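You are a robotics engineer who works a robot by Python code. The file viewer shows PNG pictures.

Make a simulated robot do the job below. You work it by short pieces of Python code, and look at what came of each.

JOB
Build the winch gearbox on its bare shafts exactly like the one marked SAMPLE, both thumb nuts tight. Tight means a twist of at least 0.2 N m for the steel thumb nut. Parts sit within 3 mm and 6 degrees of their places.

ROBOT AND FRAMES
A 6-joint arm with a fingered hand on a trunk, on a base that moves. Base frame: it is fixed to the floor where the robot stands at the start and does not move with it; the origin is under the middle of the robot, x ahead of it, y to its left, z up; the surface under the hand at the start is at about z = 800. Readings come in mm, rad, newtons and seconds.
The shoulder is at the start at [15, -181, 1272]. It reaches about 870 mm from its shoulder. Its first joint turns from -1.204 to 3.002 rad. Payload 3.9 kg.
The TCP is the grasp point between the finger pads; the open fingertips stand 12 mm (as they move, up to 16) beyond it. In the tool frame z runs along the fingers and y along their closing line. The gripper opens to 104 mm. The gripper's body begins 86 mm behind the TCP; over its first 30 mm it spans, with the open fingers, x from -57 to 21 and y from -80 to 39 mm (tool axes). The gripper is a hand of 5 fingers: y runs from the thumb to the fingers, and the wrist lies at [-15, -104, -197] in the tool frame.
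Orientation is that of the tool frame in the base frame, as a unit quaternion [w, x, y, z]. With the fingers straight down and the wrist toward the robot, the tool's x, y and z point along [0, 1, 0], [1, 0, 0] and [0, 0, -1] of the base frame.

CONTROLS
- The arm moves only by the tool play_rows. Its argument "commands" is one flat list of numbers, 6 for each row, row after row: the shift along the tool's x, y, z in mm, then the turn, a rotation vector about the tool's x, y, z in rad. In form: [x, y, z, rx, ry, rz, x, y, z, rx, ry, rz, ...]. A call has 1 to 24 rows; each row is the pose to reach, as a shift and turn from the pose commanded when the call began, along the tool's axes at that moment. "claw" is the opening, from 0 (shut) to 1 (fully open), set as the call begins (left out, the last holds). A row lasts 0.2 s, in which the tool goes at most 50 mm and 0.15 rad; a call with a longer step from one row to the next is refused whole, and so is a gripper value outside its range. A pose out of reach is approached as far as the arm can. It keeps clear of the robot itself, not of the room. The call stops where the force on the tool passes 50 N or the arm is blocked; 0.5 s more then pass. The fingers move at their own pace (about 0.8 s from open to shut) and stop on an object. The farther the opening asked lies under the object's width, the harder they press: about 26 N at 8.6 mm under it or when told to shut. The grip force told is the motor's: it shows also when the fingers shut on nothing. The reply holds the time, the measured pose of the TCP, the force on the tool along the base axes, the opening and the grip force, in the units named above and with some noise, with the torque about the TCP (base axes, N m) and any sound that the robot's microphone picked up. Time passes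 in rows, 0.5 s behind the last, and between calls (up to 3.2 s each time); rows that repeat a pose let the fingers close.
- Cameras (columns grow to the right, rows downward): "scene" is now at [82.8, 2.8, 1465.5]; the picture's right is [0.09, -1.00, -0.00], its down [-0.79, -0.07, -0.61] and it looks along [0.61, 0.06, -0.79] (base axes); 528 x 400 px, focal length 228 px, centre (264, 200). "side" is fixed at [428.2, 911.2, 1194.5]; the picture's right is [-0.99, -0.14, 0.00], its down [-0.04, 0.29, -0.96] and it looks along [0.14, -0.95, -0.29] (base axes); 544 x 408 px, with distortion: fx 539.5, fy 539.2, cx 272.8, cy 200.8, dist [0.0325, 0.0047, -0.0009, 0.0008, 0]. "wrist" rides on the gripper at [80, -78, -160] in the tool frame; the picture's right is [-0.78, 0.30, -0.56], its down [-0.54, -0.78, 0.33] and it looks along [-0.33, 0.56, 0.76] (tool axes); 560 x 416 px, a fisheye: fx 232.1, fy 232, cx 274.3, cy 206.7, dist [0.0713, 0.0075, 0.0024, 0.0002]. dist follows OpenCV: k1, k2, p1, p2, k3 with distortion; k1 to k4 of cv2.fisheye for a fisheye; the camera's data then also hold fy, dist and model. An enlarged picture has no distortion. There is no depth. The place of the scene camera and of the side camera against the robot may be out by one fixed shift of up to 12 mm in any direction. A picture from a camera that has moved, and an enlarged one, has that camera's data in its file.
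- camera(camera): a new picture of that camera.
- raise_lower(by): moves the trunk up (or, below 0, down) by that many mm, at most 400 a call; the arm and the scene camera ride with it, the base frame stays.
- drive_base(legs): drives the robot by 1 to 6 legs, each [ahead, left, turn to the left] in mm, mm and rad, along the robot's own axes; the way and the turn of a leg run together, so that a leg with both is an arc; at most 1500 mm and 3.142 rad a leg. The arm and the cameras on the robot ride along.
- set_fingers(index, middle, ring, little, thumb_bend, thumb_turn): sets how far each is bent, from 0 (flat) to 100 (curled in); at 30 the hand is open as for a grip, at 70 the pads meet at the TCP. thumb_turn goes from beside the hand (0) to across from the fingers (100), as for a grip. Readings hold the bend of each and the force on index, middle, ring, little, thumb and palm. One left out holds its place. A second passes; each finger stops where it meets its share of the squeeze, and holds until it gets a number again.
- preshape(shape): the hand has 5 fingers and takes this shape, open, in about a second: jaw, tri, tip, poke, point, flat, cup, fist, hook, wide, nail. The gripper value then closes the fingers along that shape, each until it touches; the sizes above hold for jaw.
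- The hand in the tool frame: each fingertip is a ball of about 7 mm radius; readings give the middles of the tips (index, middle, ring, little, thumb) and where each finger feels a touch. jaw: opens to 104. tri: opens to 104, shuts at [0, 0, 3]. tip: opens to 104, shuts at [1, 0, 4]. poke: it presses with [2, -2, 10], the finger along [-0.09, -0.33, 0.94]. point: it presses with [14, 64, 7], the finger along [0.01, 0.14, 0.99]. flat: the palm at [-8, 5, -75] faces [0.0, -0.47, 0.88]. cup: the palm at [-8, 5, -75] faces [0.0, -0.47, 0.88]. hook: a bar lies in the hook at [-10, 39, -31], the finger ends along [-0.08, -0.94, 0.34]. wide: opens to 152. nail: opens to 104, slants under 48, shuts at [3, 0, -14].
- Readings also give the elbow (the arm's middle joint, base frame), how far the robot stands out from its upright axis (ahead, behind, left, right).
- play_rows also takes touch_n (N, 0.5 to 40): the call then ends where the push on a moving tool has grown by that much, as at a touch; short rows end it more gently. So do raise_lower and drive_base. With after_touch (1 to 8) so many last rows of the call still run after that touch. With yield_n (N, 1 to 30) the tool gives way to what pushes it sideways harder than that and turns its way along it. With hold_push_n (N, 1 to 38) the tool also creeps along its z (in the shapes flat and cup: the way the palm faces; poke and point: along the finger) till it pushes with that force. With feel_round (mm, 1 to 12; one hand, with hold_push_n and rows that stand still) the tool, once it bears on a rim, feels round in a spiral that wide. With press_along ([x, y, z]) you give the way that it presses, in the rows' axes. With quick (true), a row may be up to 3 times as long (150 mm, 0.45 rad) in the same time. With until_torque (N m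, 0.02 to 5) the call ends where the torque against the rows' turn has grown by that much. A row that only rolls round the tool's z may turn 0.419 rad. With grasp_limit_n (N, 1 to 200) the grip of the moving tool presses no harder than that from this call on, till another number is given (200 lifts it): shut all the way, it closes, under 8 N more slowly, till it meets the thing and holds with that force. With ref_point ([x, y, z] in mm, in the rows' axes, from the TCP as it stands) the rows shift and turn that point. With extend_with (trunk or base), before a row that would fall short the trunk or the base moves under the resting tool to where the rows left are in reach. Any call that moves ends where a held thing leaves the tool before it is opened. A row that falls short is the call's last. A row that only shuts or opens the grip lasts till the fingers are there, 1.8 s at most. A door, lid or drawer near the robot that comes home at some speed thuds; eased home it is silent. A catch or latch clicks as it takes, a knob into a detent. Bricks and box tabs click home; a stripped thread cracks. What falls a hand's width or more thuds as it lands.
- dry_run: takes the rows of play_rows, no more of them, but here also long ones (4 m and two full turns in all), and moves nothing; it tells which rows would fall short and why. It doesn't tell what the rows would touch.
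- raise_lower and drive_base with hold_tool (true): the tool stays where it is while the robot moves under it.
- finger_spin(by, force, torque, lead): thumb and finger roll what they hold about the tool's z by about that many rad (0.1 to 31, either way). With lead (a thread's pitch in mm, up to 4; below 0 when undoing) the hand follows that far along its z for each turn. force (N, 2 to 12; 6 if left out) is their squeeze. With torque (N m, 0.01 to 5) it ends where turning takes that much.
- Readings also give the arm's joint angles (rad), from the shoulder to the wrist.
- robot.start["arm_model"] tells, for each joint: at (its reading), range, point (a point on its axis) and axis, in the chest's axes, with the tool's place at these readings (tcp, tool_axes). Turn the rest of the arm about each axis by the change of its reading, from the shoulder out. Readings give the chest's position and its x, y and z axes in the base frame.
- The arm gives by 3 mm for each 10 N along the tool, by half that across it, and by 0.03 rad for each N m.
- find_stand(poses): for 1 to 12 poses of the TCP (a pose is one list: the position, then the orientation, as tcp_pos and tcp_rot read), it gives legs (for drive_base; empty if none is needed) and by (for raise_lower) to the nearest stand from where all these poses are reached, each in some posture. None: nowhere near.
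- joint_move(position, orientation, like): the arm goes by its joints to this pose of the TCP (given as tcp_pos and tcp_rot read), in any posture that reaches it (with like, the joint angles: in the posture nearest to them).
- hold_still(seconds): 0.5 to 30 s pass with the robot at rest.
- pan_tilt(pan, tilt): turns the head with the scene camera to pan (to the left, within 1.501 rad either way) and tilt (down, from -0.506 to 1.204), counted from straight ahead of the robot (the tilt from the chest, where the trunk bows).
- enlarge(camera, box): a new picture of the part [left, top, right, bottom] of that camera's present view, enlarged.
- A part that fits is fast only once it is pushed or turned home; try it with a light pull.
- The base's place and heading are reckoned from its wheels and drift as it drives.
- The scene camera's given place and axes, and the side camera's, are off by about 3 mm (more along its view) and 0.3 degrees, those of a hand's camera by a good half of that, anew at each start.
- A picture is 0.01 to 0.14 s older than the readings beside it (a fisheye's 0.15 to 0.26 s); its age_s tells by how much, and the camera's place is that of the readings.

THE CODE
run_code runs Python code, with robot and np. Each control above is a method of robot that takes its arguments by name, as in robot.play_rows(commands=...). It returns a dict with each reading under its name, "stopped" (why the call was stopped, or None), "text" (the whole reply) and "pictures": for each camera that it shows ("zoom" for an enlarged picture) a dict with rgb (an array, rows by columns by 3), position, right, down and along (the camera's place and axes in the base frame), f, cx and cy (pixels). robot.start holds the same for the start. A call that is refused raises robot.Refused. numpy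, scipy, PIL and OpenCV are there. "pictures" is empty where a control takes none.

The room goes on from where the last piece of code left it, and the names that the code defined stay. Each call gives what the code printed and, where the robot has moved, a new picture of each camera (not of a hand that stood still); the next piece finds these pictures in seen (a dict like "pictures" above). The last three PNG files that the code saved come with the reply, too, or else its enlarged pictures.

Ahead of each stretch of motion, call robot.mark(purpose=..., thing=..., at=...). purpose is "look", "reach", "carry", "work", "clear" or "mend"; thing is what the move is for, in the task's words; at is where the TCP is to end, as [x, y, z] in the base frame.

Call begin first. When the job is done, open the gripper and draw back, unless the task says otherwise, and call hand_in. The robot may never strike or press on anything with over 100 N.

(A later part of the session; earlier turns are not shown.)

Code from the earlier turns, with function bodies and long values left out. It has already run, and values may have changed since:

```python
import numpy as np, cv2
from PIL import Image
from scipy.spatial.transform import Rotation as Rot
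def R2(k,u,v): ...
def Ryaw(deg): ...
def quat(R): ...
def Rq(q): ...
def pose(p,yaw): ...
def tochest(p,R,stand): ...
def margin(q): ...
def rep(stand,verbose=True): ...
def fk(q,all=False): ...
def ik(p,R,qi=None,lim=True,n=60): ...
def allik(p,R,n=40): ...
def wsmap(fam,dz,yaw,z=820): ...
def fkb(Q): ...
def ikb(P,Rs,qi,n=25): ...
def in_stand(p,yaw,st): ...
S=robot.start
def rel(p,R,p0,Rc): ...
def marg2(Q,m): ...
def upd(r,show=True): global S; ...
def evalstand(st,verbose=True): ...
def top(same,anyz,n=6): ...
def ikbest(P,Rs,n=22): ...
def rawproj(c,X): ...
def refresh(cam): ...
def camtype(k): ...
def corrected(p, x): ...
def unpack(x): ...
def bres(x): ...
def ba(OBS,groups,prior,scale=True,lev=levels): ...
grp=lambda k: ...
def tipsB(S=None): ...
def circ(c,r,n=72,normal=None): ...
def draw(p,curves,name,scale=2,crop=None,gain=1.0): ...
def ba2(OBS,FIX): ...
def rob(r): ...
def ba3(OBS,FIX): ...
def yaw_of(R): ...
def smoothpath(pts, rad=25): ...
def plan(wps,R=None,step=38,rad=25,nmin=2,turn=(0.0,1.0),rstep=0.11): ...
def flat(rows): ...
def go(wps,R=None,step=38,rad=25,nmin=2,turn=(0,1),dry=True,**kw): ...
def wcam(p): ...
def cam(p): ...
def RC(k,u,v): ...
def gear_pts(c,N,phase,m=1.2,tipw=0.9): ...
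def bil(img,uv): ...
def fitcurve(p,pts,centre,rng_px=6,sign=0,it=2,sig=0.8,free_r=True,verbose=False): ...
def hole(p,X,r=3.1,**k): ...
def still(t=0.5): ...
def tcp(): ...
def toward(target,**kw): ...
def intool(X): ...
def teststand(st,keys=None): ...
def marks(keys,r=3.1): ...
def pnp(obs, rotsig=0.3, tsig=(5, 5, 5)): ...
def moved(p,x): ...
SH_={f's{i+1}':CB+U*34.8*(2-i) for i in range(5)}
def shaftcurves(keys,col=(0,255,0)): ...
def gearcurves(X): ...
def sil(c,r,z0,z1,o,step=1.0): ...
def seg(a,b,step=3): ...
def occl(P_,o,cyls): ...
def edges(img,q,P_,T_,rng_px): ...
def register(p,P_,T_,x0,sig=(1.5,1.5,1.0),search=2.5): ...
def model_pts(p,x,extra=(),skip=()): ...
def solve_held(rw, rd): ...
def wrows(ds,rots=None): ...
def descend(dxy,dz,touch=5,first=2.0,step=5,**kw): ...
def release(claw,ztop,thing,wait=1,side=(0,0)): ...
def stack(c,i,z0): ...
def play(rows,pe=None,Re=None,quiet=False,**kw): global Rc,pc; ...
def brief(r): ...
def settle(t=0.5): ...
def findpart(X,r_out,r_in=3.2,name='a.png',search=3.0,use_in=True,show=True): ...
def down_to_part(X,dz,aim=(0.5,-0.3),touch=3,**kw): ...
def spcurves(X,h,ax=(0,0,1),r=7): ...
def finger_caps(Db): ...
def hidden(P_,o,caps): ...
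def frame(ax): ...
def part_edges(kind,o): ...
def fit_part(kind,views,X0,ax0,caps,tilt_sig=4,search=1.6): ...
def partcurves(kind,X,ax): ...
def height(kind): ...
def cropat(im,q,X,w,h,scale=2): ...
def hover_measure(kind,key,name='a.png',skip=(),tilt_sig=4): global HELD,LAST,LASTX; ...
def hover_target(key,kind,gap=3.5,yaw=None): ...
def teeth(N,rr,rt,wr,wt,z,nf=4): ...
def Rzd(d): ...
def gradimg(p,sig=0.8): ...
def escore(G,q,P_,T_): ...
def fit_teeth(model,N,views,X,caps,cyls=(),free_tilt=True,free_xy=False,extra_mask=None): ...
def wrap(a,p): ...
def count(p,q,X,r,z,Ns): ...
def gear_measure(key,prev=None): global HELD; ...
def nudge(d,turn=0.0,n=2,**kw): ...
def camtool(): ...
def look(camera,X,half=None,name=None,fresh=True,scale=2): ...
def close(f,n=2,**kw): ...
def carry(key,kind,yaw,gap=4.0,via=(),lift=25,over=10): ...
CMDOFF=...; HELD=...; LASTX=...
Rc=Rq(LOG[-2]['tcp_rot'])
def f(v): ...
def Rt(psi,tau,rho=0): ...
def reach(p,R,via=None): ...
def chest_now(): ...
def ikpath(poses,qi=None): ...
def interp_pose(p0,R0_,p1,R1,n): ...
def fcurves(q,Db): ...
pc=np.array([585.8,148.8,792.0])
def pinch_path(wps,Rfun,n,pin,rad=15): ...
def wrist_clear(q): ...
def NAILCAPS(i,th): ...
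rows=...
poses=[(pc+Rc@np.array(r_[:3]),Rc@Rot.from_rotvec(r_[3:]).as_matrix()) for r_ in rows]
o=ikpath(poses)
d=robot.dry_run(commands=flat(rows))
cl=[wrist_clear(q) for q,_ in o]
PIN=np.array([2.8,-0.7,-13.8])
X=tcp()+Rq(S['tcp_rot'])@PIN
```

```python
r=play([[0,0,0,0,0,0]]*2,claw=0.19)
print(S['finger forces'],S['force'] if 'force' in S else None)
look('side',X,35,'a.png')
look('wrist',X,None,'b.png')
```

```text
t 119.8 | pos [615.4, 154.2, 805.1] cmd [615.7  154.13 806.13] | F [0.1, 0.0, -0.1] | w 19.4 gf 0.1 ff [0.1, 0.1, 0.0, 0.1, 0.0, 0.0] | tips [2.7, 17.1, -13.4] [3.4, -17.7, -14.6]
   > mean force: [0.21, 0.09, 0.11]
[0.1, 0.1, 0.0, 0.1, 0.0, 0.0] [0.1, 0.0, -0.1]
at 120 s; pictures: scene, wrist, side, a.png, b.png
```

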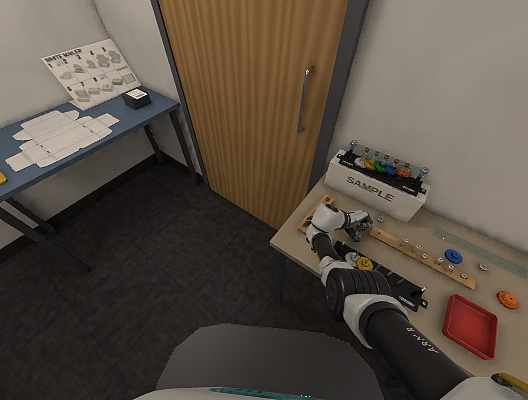

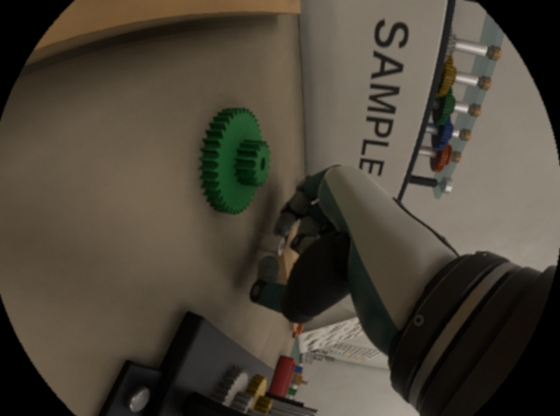

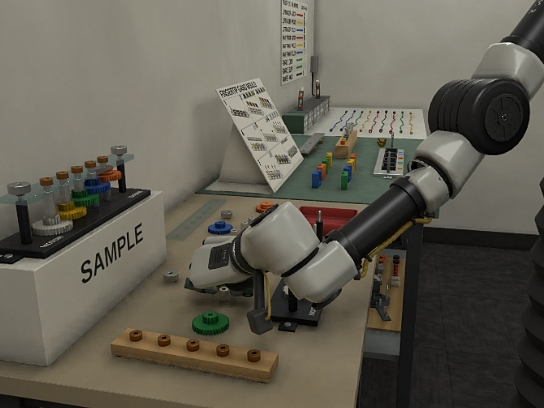

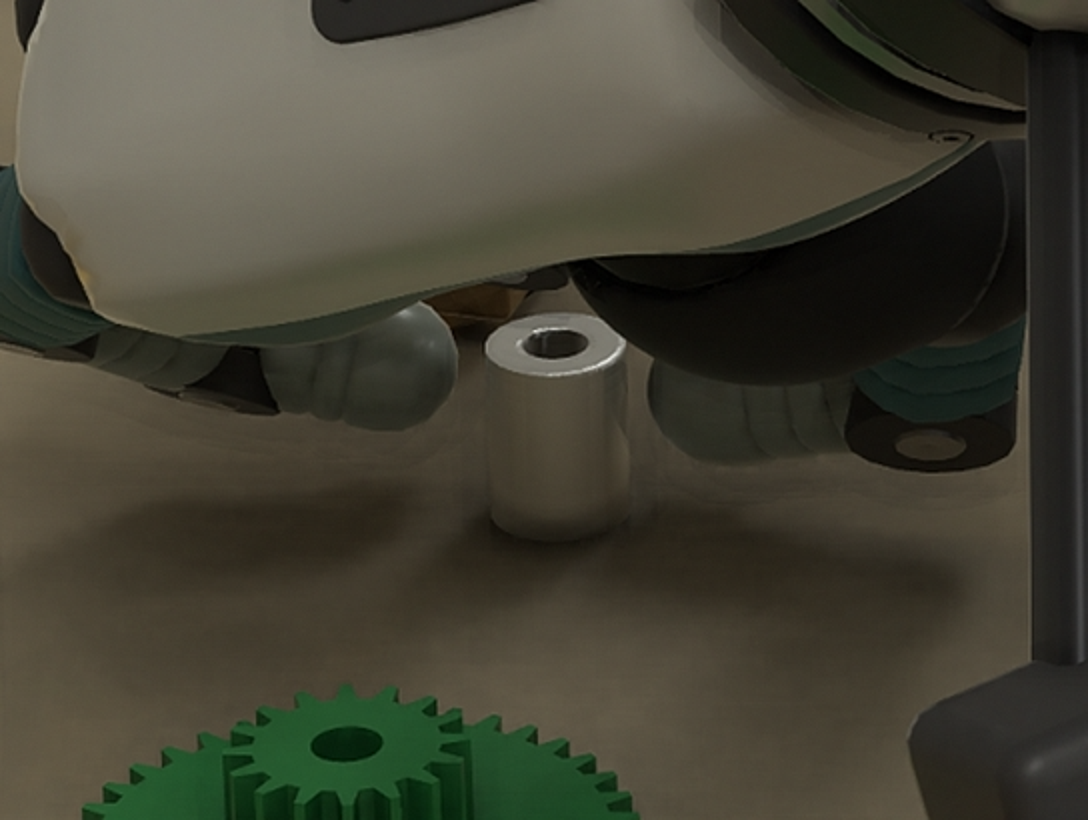

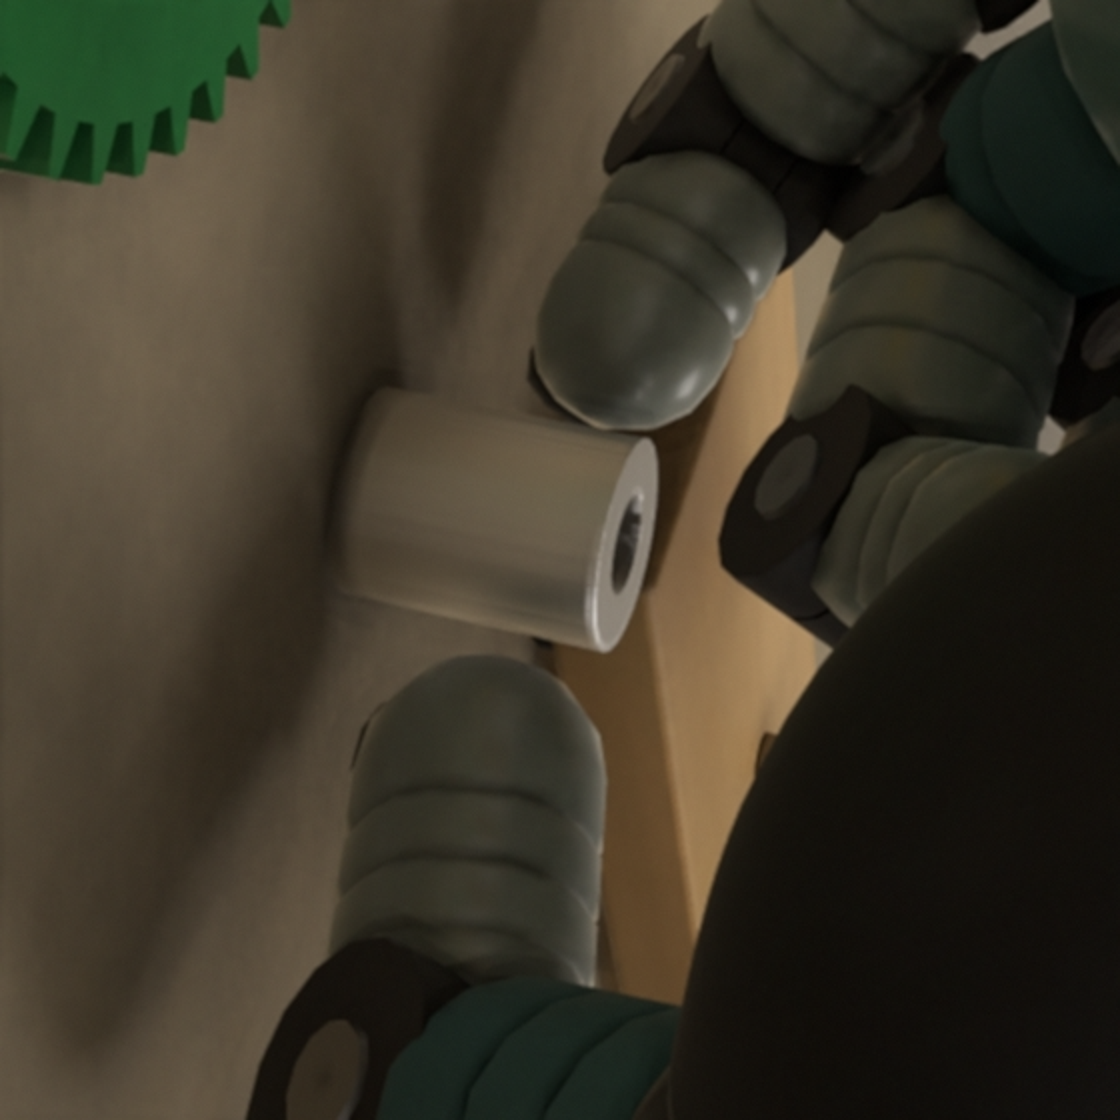

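```python
SP0=np.array([616.3,169.0,818.5])
p0=pc+Rc@PIN;print(p0)
Rg=Ryaw(38);R00=Rc.copy();rv=Rot.from_matrix(R00.T@Rg).as_rotvec();print(np.degrees(np.linalg.norm(rv)))
tcp_end=SP0+[0,0,19]-Rg@np.array([-2.5,0,0]);pin_end=tcp_end+Rg@PIN
def Rfun(t):
    g=np.clip((t-0.18)/0.82,0,1);return R00@Rot.from_rotvec(rv*g).as_matrix()
rows=pinch_path([[p0[0],p0[1],p0[2]+20],pin_end],Rfun,13,PIN)
poses=[(pc+Rc@np.array(r_[:3]),Rc@Rot.from_rotvec(r_[3:]).as_matrix()) for r_ in rows]
for (p,R),(q,ok) in zip(poses,ikpath(poses)): print(p,p+R@PIN,ok,wrist_clear(q),'cam',p+R@np.array([80,-78,-160]))
A=np.array(rows);print(np.linalg.norm(np.diff(A[:,3:],axis=0),axis=1))
print(robot.dry_run(commands=flat(rows))['text'][:200])
```

```text
[615.  166.  813.7]
59.0002927642719
[615.7  154.13 807.09] [615.   166.   814.66] True 55.3 cam [537.7  324.8  860.69]
[615.7  154.13 809.43] [615.   166.   817.01] True 56.5 cam [537.7  324.8  863.03]
[615.7  154.17 813.13] [614.99 166.03 820.72] True 58.3 cam [537.49 324.64 867.07]
[616.23 155.16 815.78] [614.92 166.2  824.44] True 57.0 cam [527.86 313.79 887.26]
[616.59 156.45 818.47] [614.79 166.55 828.14] True 58.9 cam [519.55 301.01 906.61]
[616.79 158.02 821.22] [614.61 167.06 831.82] True 64.1 cam [512.7  286.47 924.9 ]
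[616.81 159.88 824.02] [614.35 167.74 835.46] True 72.5 cam [507.38 270.41 941.89]
[616.65 161.99 826.89] [614.03 168.6  839.07] True 83.7 cam [503.68 253.05 957.39]
[616.32 164.33 829.83] [613.66 169.61 842.63] True 96.8 cam [501.66 234.66 971.21]
[615.81 166.9  832.83] [613.21 170.79 846.13] True 111.1 cam [501.33 215.54 983.2 ]
[615.26 169.15 835.39] [612.81 171.87 849.01] True 123.6 cam [502.36 199.22 991.7 ]
[614.89 170.51 836.97] [612.57 172.53 850.73] True 128.9 cam [503.55 189.31 996.13]
[614.76 170.97 837.5 ] [612.49 172.75 851.3 ] True 129.2 cam [504.04 185.99 997.5 ]
[0.   0.   0.12 0.12 0.12 0.12 0.12 0.12 0.12 0.1  0.06 0.02]
every row is in reach
fingertips at the last pose, as now bent (base frame): [[627.0, 184.0, 851.0], [617.0, 163.0, 885.0], [625.0, 147.0, 892.0], [631.0, 137.0, 899.0], [599.0, 163.0, 852.0]]
at 120 s; pictures: scene, wrist, side
```

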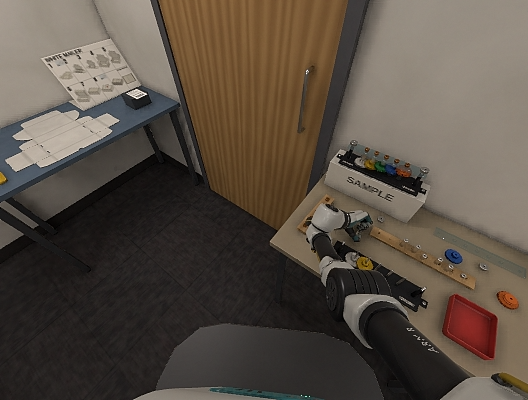

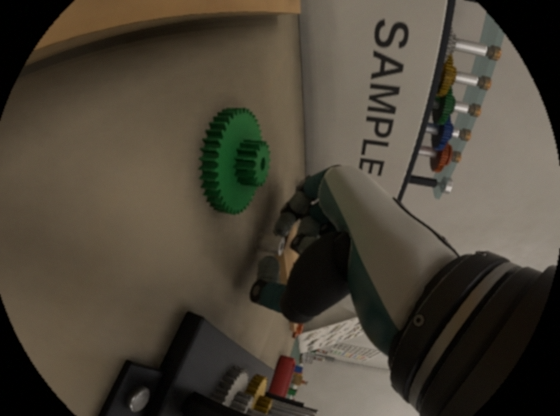

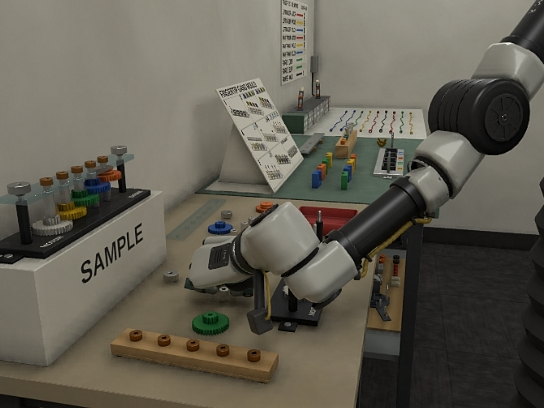

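```python
robot.mark(purpose='mend',thing='18 mm spacer',at=[float(v) for v in tcp_end])
r=play(rows)
if not r['stopped']:
    r=robot.preshape(shape='tri');upd(r,False);brief(r);print(S['fingertips'],S.get('shape'))
    settle()
    X=findpart(SP0+LASTX[:3],7,name='a.png')
    look('side',SP0,45,'b.png')
```

```text
t 122.9 | pos [615.2, 171.7, 836.5] cmd [614.76 170.97 837.5 ] | F [0.0, 0.3, 0.9] | w 19.4 gf 0.0 ff [0.0, 0.0, 0.0, 0.1, 0.0, 0.1] | tips [2.7, 17.1, -13.4] [3.4, -17.7, -14.6]
t 123.8 | pos [615.2, 171.8, 836.3] cmd [614.76 170.97 837.5 ] | F [-0.2, -0.1, 0.1] | w 94.2 gf 0.0 ff [0.1, 0.0, 0.0, 0.1, 0.0, 0.0] | tips [6.1, 53.9, 4.2] [0.6, -57.2, 1.9]
[[6.1, 53.9, 4.2], [-9.4, 52.9, 3.7], [-24.7, -7.0, -55.2], [-37.9, -9.9, -61.9], [0.6, -57.2, 1.9]] tri
part [613.55 170.23 818.85] in tool [-0.26 -2.2  17.45] score 3.88
at 124 s; pictures: scene, wrist, side, a.png, b.png
```

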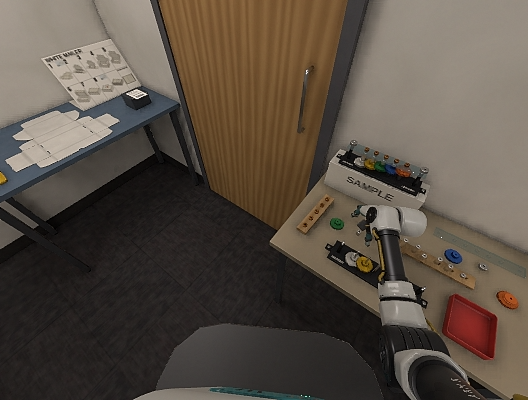

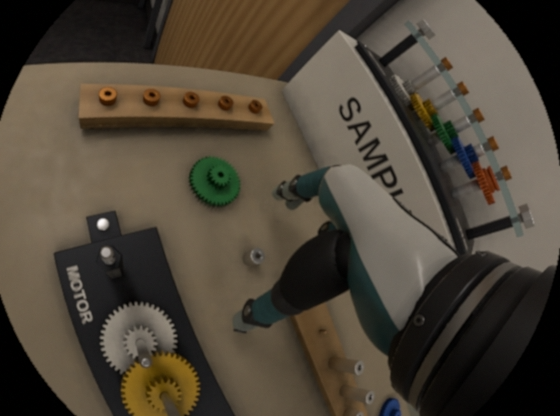

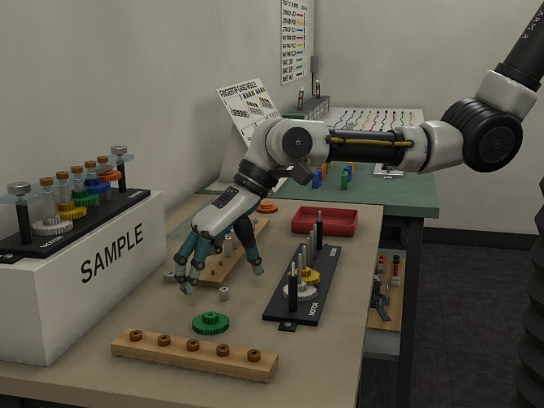

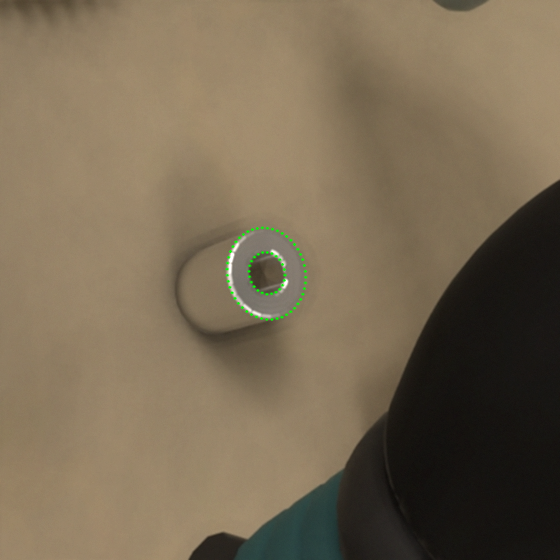

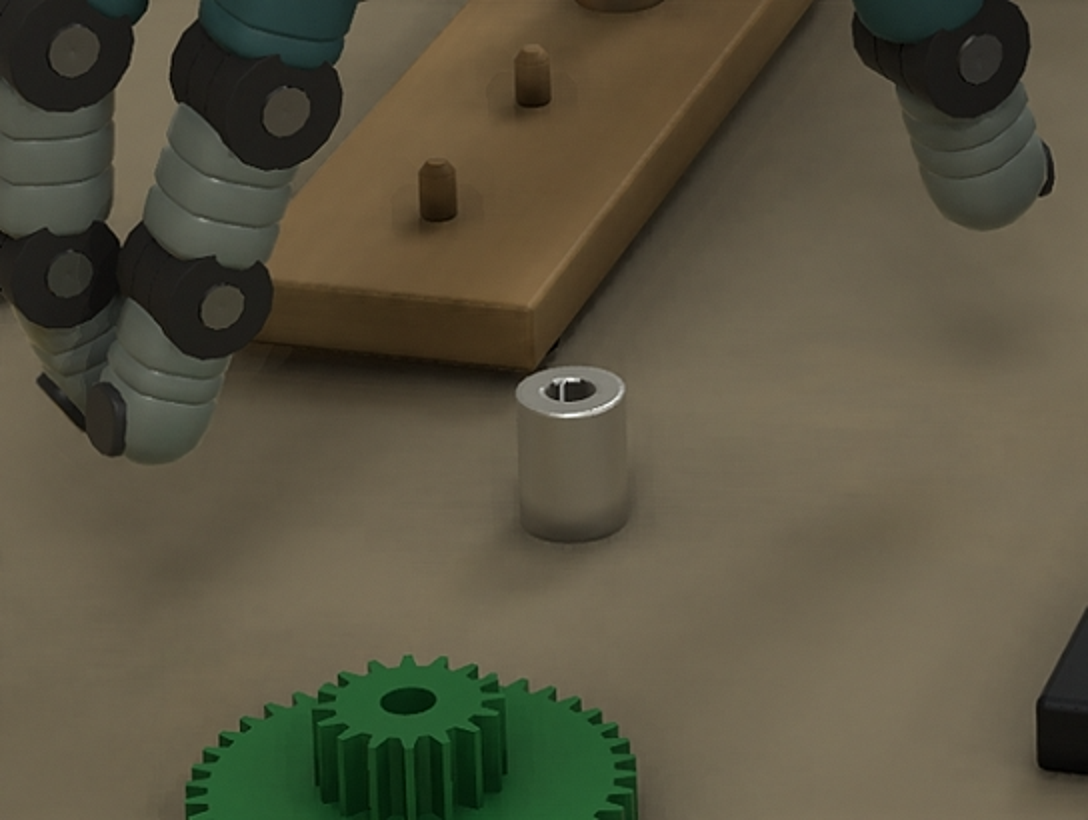

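```python
robot.mark(purpose='mend',thing='18 mm spacer',at=[float(X[0]),float(X[1]),float(X[2]-2.3)])
r=down_to_part(X,19.6,aim=(-1.3,0),claw=0.26)
settle();print(S['fingertips'])
X=findpart(X,7,name='a.png')
look('side',SP0,35,'b.png')
```

```text
t 126.4 | pos [613.4, 170.6, 816.6] cmd [612.39 170.43 817.9 ] | F [-1.0, 0.3, 1.0] | w 27.3 gf 0.1 ff [0.0, 0.0, 0.1, 0.1, 0.0, 0.0] | tips [7.9, 19.9, 4.3] [-0.1, -22.5, 2.9]
[[7.9, 19.9, 4.3], [-8.6, 19.4, 3.9], [-24.7, -7.0, -55.2], [-37.9, -9.9, -61.9], [-0.1, -22.5, 2.9]]
part [613.95 170.06 818.85] in tool [-0.89  0.26 -1.95] score 3.88
at 127 s; pictures: scene, wrist, side, a.png, b.png
```

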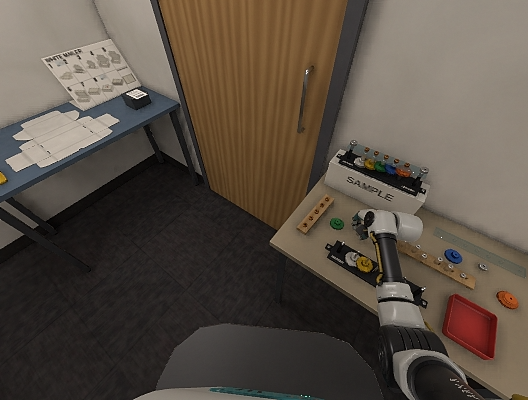

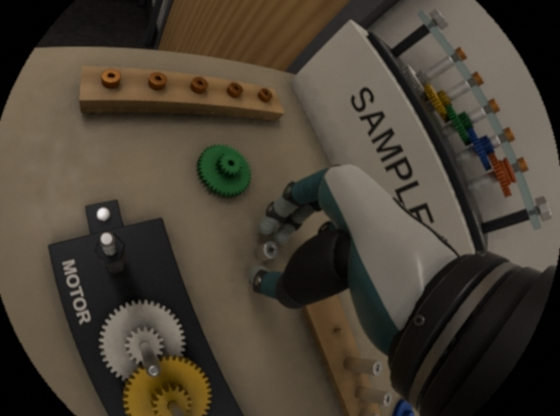

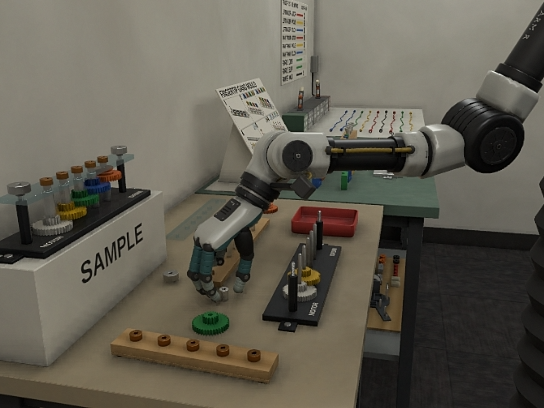

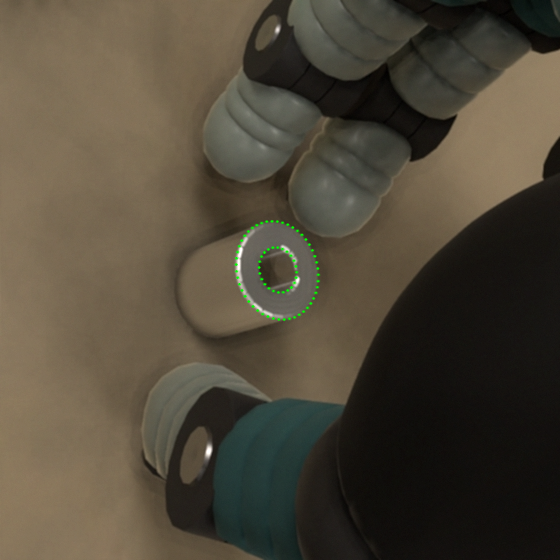

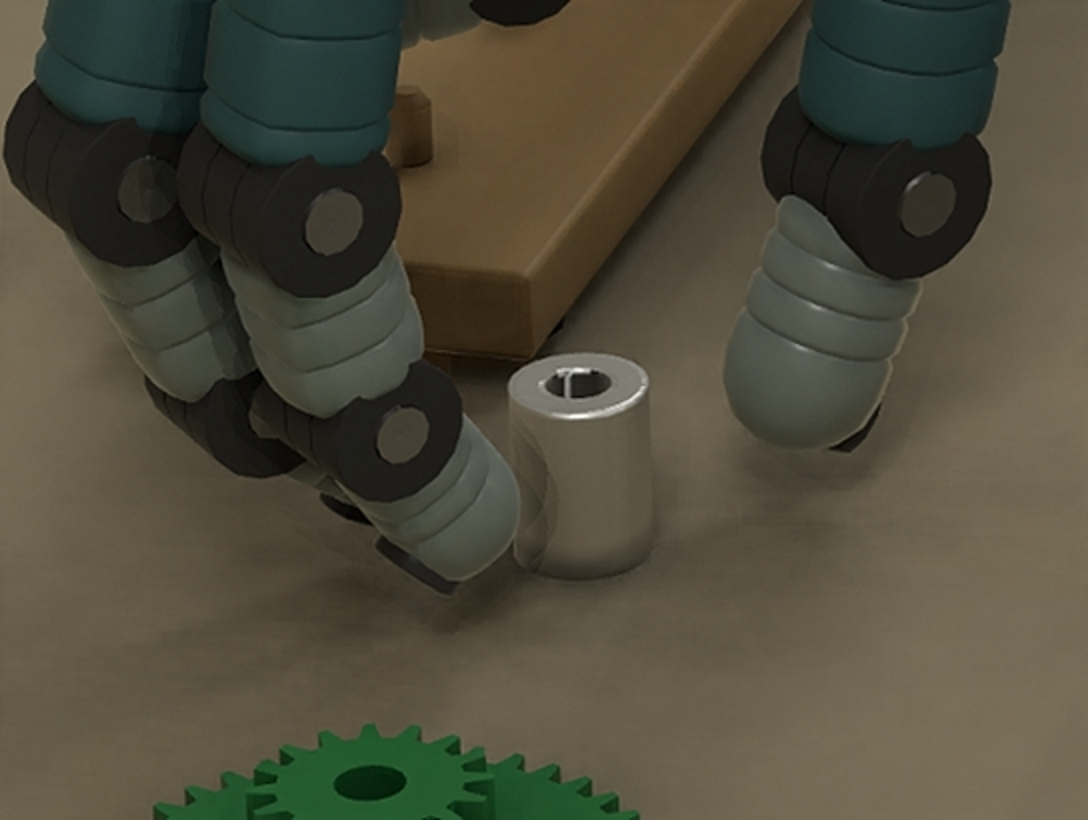

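```python
close(8)
print(S['fingertips'],S['finger forces'])
X=findpart(X,7,name='a.png')
look('side',SP0,35,'b.png')
```

```text
t 128.4 | pos [613.2, 170.5, 816.8] cmd [612.39 170.43 817.9 ] | F [0.0, -0.7, -0.5] | w 5.8 gf 5.4 ff [2.4, 4.4, 0.0, 0.0, 5.7, 0.1] | tips [9.2, 11.1, 4.0] [0.9, -10.6, 3.3]
   > mean force: [-0.08, -0.15, 0.15]
   > touch: [[5.3, 7.0, 4.1], [-3.5, 4.1, 3.9], -, -, [1.1, -5.0, 3.0]]
[[9.2, 11.1, 4.0], [-8.1, 6.6, 4.2], [-24.3, -7.1, -57.9], [-36.2, -7.2, -63.5], [0.9, -10.6, 3.3]] [2.4, 4.4, 0.0, 0.0, 5.7, 0.1]
part [611.45 171.68 818.85] in tool [ 2.01 -0.66 -2.05] score 3.72
at 128 s; pictures: scene, wrist, side, a.png, b.png
```

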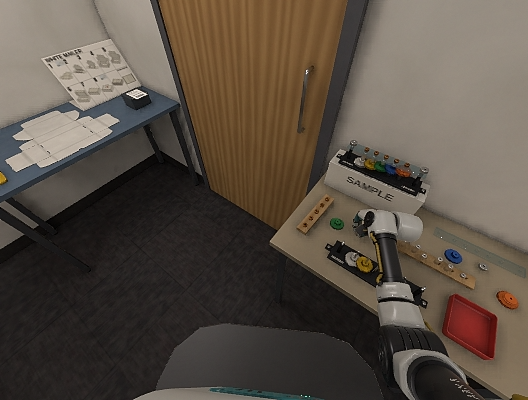

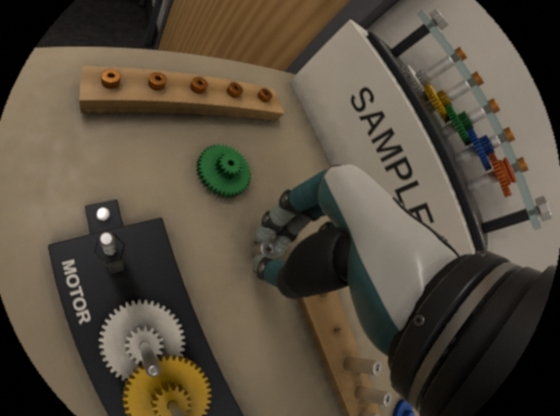

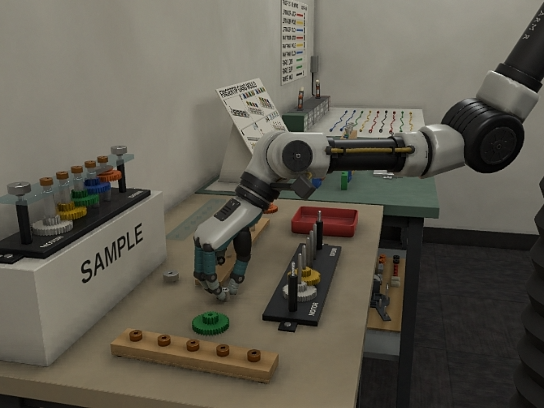

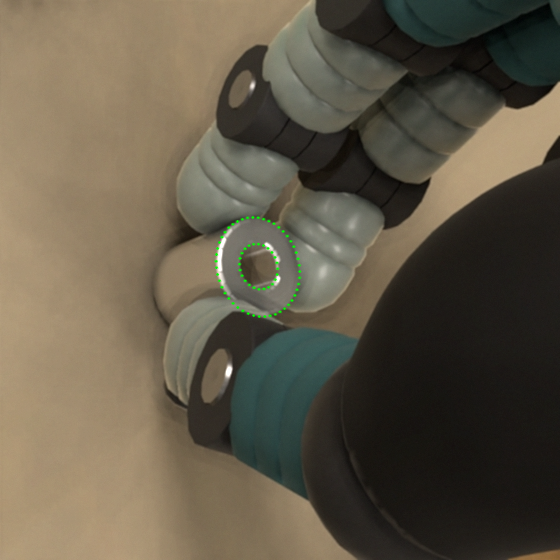

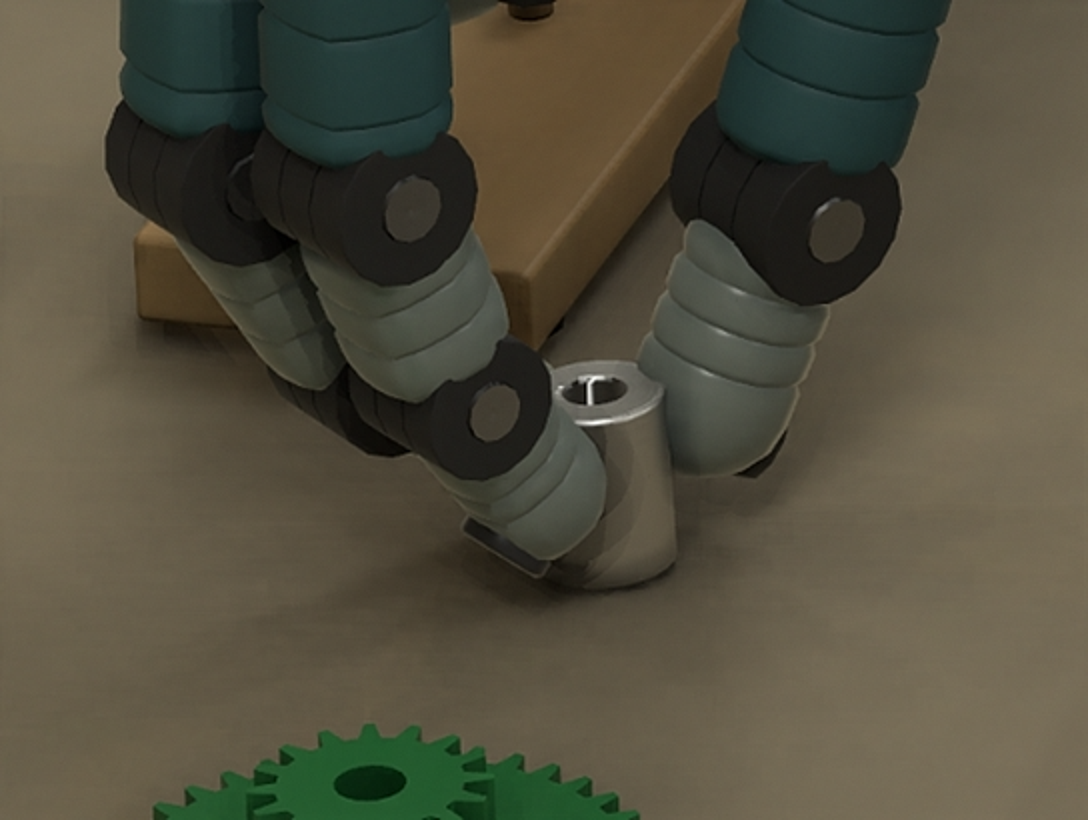

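```python
robot.mark(purpose='carry',thing='18 mm spacer',at=[493.0,87.6,897.0])
r=play(wrows([[0,0,3],[0,0,8],[0,0,12]]))
settle(0.5);print(S['fingertips'],S['finger forces'],S['text'] if 'text' in S else '')
Xn=tcp()+Rq(S['tcp_rot'])@np.array([2.0,-0.66,-2.05])
X=findpart(Xn,7,name='a.png')
look('side',Xn,35,'b.png')
```

```text
t 129.6 | pos [613.5, 170.5, 830.6] cmd [612.39 170.43 829.9 ] | F [0.4, 0.2, -0.2] | w 4.5 gf 5.6 ff [2.3, 4.0, 0.0, 0.0, 5.3, 0.0] | tips [9.2, 11.1, 4.0] [0.9, -10.6, 3.3]
   > touch: [[4.6, 6.9, 3.3], [-4.7, 3.7, 4.8], -, -, [0.7, -5.4, 3.4]]
[[9.2, 11.1, 4.0], [-8.1, 6.6, 4.2], [-24.7, -4.9, -64.9], [-36.6, -5.9, -69.6], [0.9, -10.6, 3.3]] [2.2, 3.8, 0.1, 0.0, 5.3, 0.1] clock: 130.1
tcp_pos: [613.1, 170.3, 830.7]
tcp_rot: [0.001, 0.44, 0.898, 0.0]
force: [0.2, 0.3, -0.3]
mean force: [0.03, 0.13, -0.49]
wrist_torque: [-0.02, -0.02, 0.0]
width: 4.6
gripper_force: 5.5
shape: tri
bend: [67.0, 69.0, 100.0, 100.0, 68.0, 100.0]
finger forces: [2.2, 3.8, 0.1, 0.0, 5.3, 0.1]
fingertips: [[9.2, 11.1, 4.0], [-8.1, 6.6, 4.2], [-24.7, -4.9, -64.9], [-36.6, -5.9, -69.6], [0.9, -10.6, 3.3]]
touch: [[5.0, 7.5, 4.1], [-3.9, 3.9, 3.7], -, -, [1.4, -4.7, 3.1]]
joint angles: [0.302, 0.209, 0.0, 1.353, 0.374, -1.033, -0.295]
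elbow: [230.7, 37.4, 1040.7]
trunk travel left (down, up): [-445.0, 12.0]
robot x, y, heading: [-1.1, 200.9, 0.45]
stands out: [588.0, 309.0, 285.0, 375.0]
chest position: [-25.0, 187.8, 1342.2]
chest axes: [[0.8998, 0.4362, -0.0016], [-0.4362, 0.8998, 0.0026], [0.0026, -0.0016, 1.0]]
head pan, tilt: [0.089, 0.89]
part [611.51 172.06 832.75] in tool [ 2.36 -0.18 -2.05] score 3.18
at 130 s; pictures: scene, wrist, side, a.png, b.png
```

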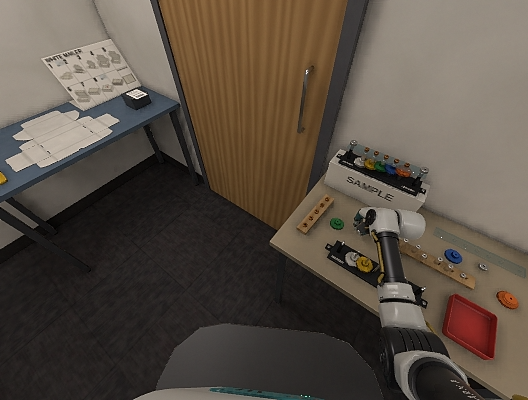

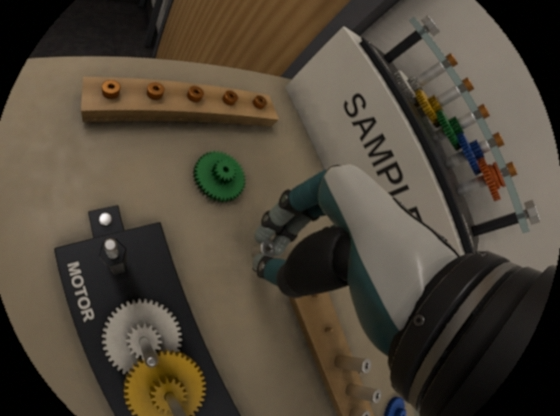

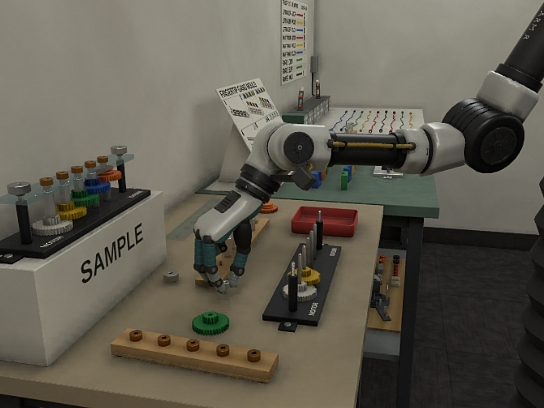

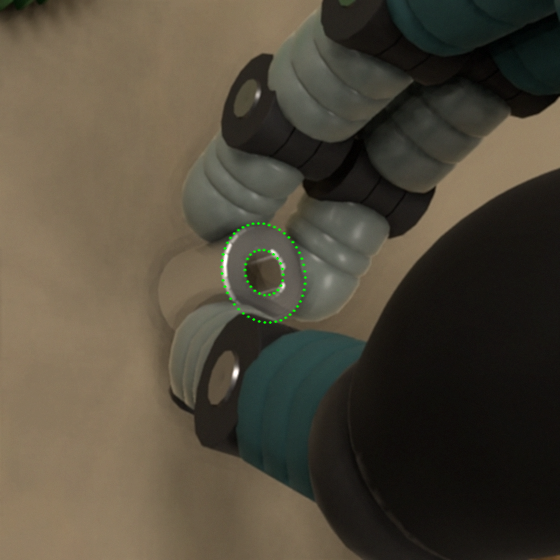

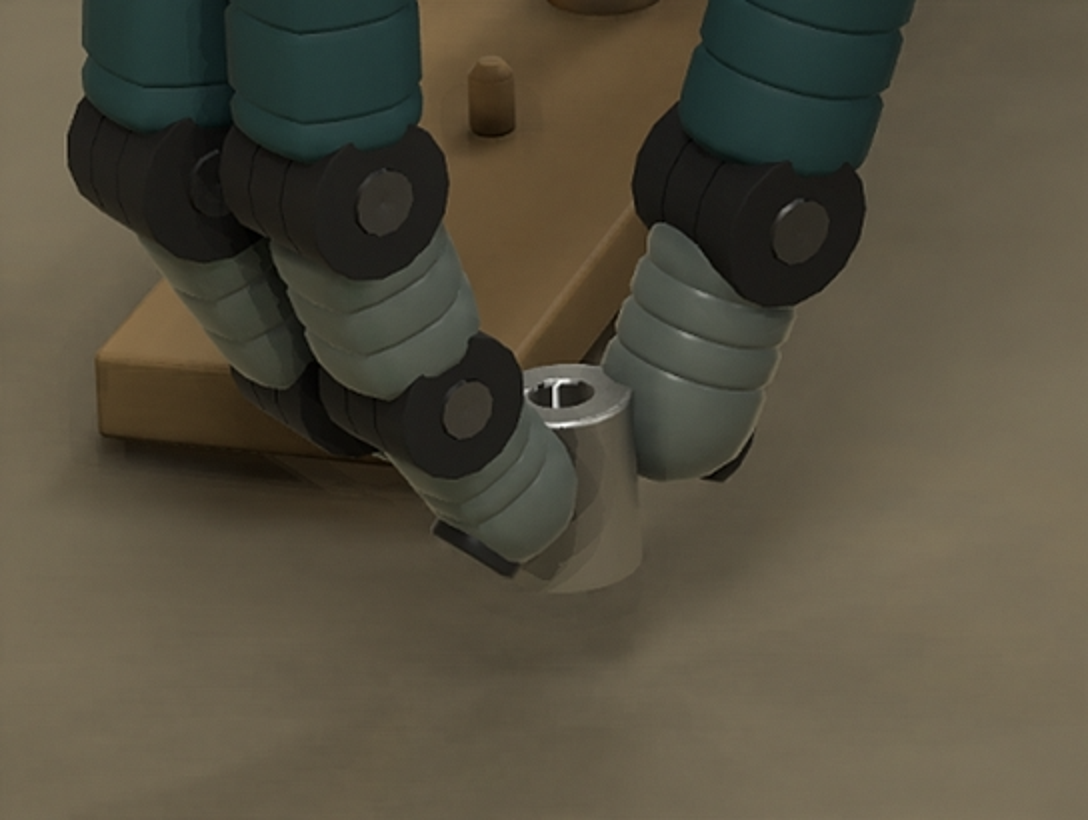

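```python
def finger_caps(Db):
    R=Rq(S['tcp_rot']);t=tcp()-Db;F=np.array(S['fingertips']);i,m,th=F[0],F[1],F[4]
    L_=[(i,i+[0,7.9,-10.7],7.0),(i+[0,7.9,-10.7],i+[0,15,-34],9),(th,th+[0,-12.3,-17.7],8.4),(th+[0,-12.3,-17.7],th+[0,-21.8,-53],11)]
    if S['shape']=='tri': L_+=[(m,m+[0,9,-10.7],7.0),(m+[0,9,-10.7],m+[0,19,-34],9)]
    if S['shape']=='nail': L_=NAILCAPS(i,th)
    return [(t+R@a,t+R@b,r) for a,b,r in L_]
def held_fit(kind,name='a.png',tilt_sig=6,search=1.6):
    """how the held part sits in the hand, away from the shafts"""
    global HELD
    R=Rq(S['tcp_rot']);H=height(kind);Xg=tcp()+R@HELD[0]-LASTX[:3];ax=R@HELD[1]
    pw=look('wrist',Xg+LASTX[:3]);pd=look('side',Xg-[0,0,H/2])
    qw=moved(pw,np.r_[LASTX[:3],0,0,0]);qd=cam(pd)
    X,ax,slide,pts=fit_part(kind,[(pw,qw),(pd,qd)],Xg,ax,finger_caps(LASTX[:3]),tilt_sig=tilt_sig,search=search)
    HELD=(R.T@(X+slide+LASTX[:3]-tcp()),R.T@ax)
    print('slide %.2f'%np.linalg.norm(slide),'inl',[('%.2f/%d'%(m.mean(),len(m))) for _,m in pts],'| tilt deg',np.degrees(ax[:2]),'| in tool',HELD[0],np.degrees(HELD[1][:2]))
    a=draw(qw,partcurves(kind,X+slide,ax)+[(pts[0][0][pts[0][1]],(255,0,255))],None,gain=1.5)
    b=draw(qd,partcurves(kind,X,ax)+[(pts[1][0][pts[1][1]],(255,0,255))],None,gain=1.3)
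    Image.fromarray(np.hstack([cropat(a,qw,X,560,700),cropat(b,qd,X-ax*H/2,480,700)])).save(name)
HELD=(np.array([2.2,-0.4,-2.05]),Rq(S['tcp_rot']).T@np.array([0.05,0,1.0])/np.hypot(0.05,1))
held_fit(('spacer',18))
```

```text
slide 0.20 inl ['0.65/71', '0.57/65'] | tilt deg [ 3.77 -0.18] | in tool [ 1.36  0.98 -0.33] [-2.55  2.92]
at 130 s; pictures: a.png
```

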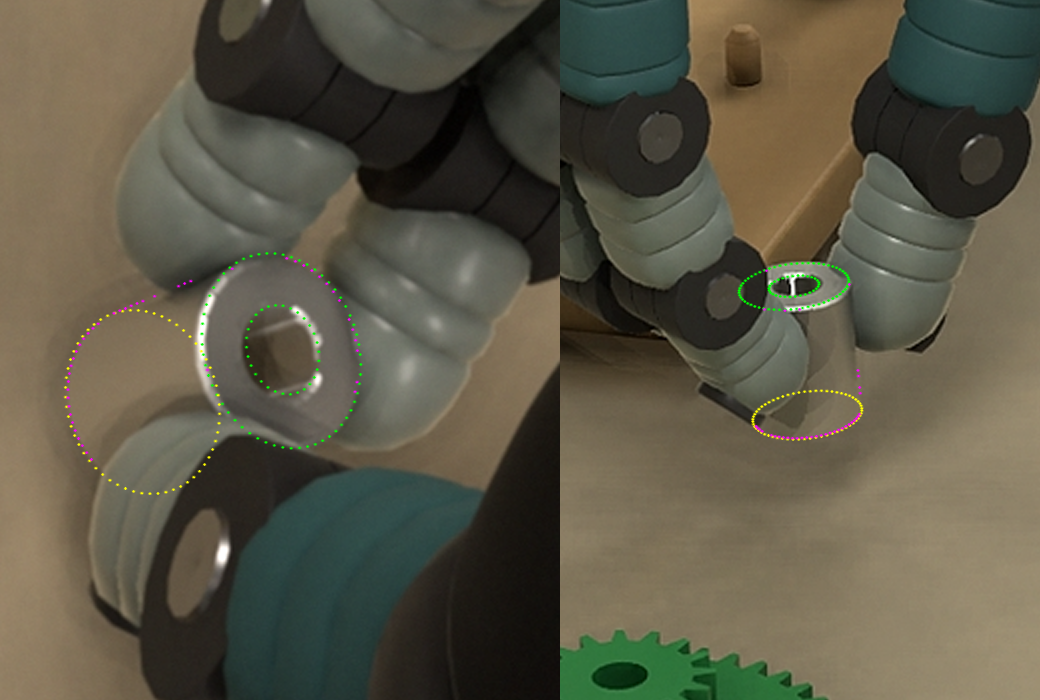

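```python
def plumbR(yaw,frac=1.0):
    R=Ryaw(yaw);a=R@HELD[1];a/=np.linalg.norm(a);v=np.cross(a,[0,0,1.]);s=np.linalg.norm(v)
    return R if s<1e-6 else Rot.from_rotvec(v/s*np.arcsin(s)*frac).as_matrix()@R
def hover_target(key,kind,gap=3.5,yaw=None):
    R=Rc if yaw is None else (Ryaw(yaw) if np.isscalar(yaw) else yaw)
    bot=R@HELD[0]-R@HELD[1]*height(kind)
    return SH_[key]+[0,0,gap]+LASTX[:3]-bot
print(CMDOFF,LASTX)
kind=('spacer',18)
HELD=(np.array([1.6,0.6,-1.0]),HELD[1])
Rg=plumbR(38)
t=hover_target('s3',kind,4.0,Rg);print(t)
robot.mark(purpose='carry',thing='18 mm spacer',at=[493.0,87.6,829.0])
r=carry('s3',kind,Rg,gap=4.0,over=8)
print(S['finger forces'])
e=hover_measure(kind,'s3')
```

```text
[0.4 0.  0.5] [ 0.1  -0.37  0.35  0.    0.    0.  ]
[493.73  85.65 898.54]
t 133.0 | pos [493.3, 86.3, 897.6] cmd [493.33  85.65 898.04] | F [0.1, 0.0, -0.5] | w 5.1 gf 5.7 ff [2.4, 3.9, 0.1, 0.0, 5.2, 0.1] | tips [9.2, 11.1, 4.0] [0.5, -11.0, 3.1]
   > touch: [[4.6, 7.8, 4.2], [-4.6, 4.1, 3.8], -, -, [-0.1, -5.1, 2.7]]
[2.4, 4.0, 0.0, 0.0, 5.1, 0.0]
reg [-1.71 -0.88 -0.3 ] inl 0.87/171 | slide 0.03 inl ['0.72/68', '0.72/69'] | tilt deg [ 0.09 -1.03] | in tool [ 1.65  0.31 -1.77]
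bottom off shaft [1.08 1.44 4.48] top off [ 1.11  1.12 22.48]
at 133 s; pictures: scene, wrist, side, a.png
```

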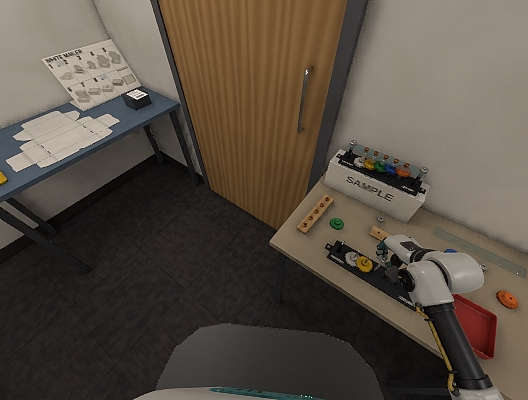

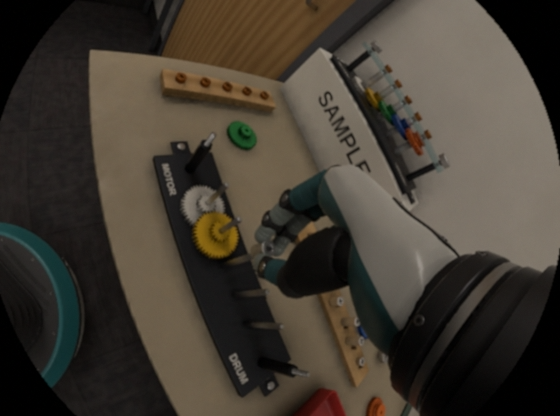

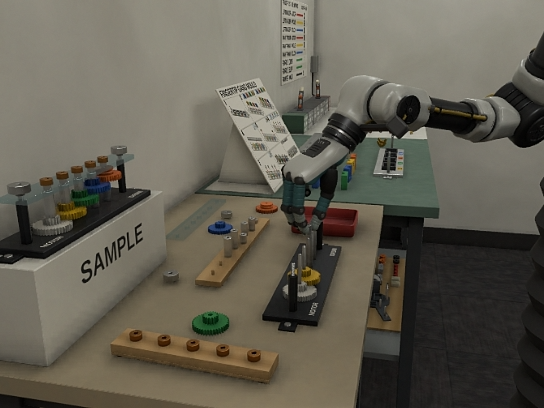

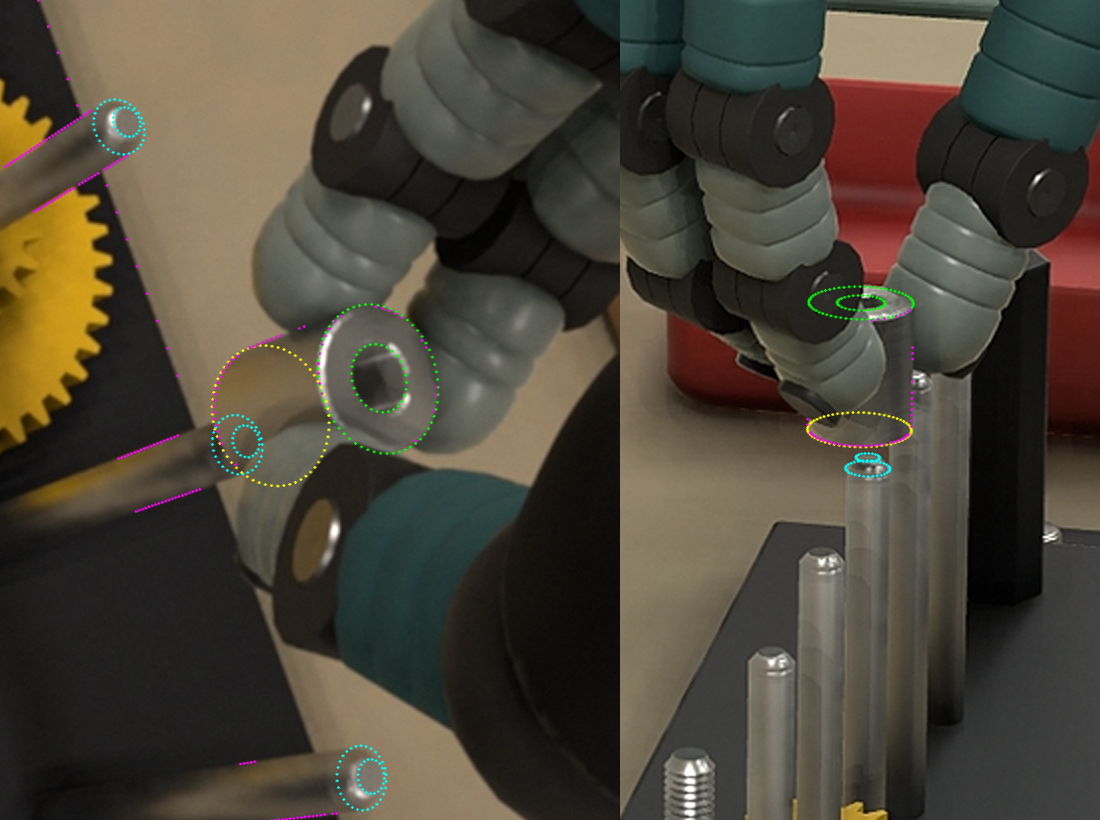

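```python
nudge([-e[0],-e[1],-1.5])
e=hover_measure(kind,'s3')
```

```text
asked [-1.08 -1.44 -1.5 ] reading moved [-1.3 -1.5 -1. ] dq [-7.  1. -3.  0. 11.  0.] ff [2.4, 3.9, 0.0, 0.0, 5.0, 0.0] F [-0.16, -0.38, -0.19]
reg [-1.45 -1.11  0.85] inl 0.87/164 | slide 0.02 inl ['0.62/69', '0.62/69'] | tilt deg [-0.15 -1.18] | in tool [ 1.54  0.43 -1.32]
bottom off shaft [-0.24  0.21  1.89] top off [-0.28 -0.16 19.88]
at 135 s; pictures: scene, wrist, side, a.png
```

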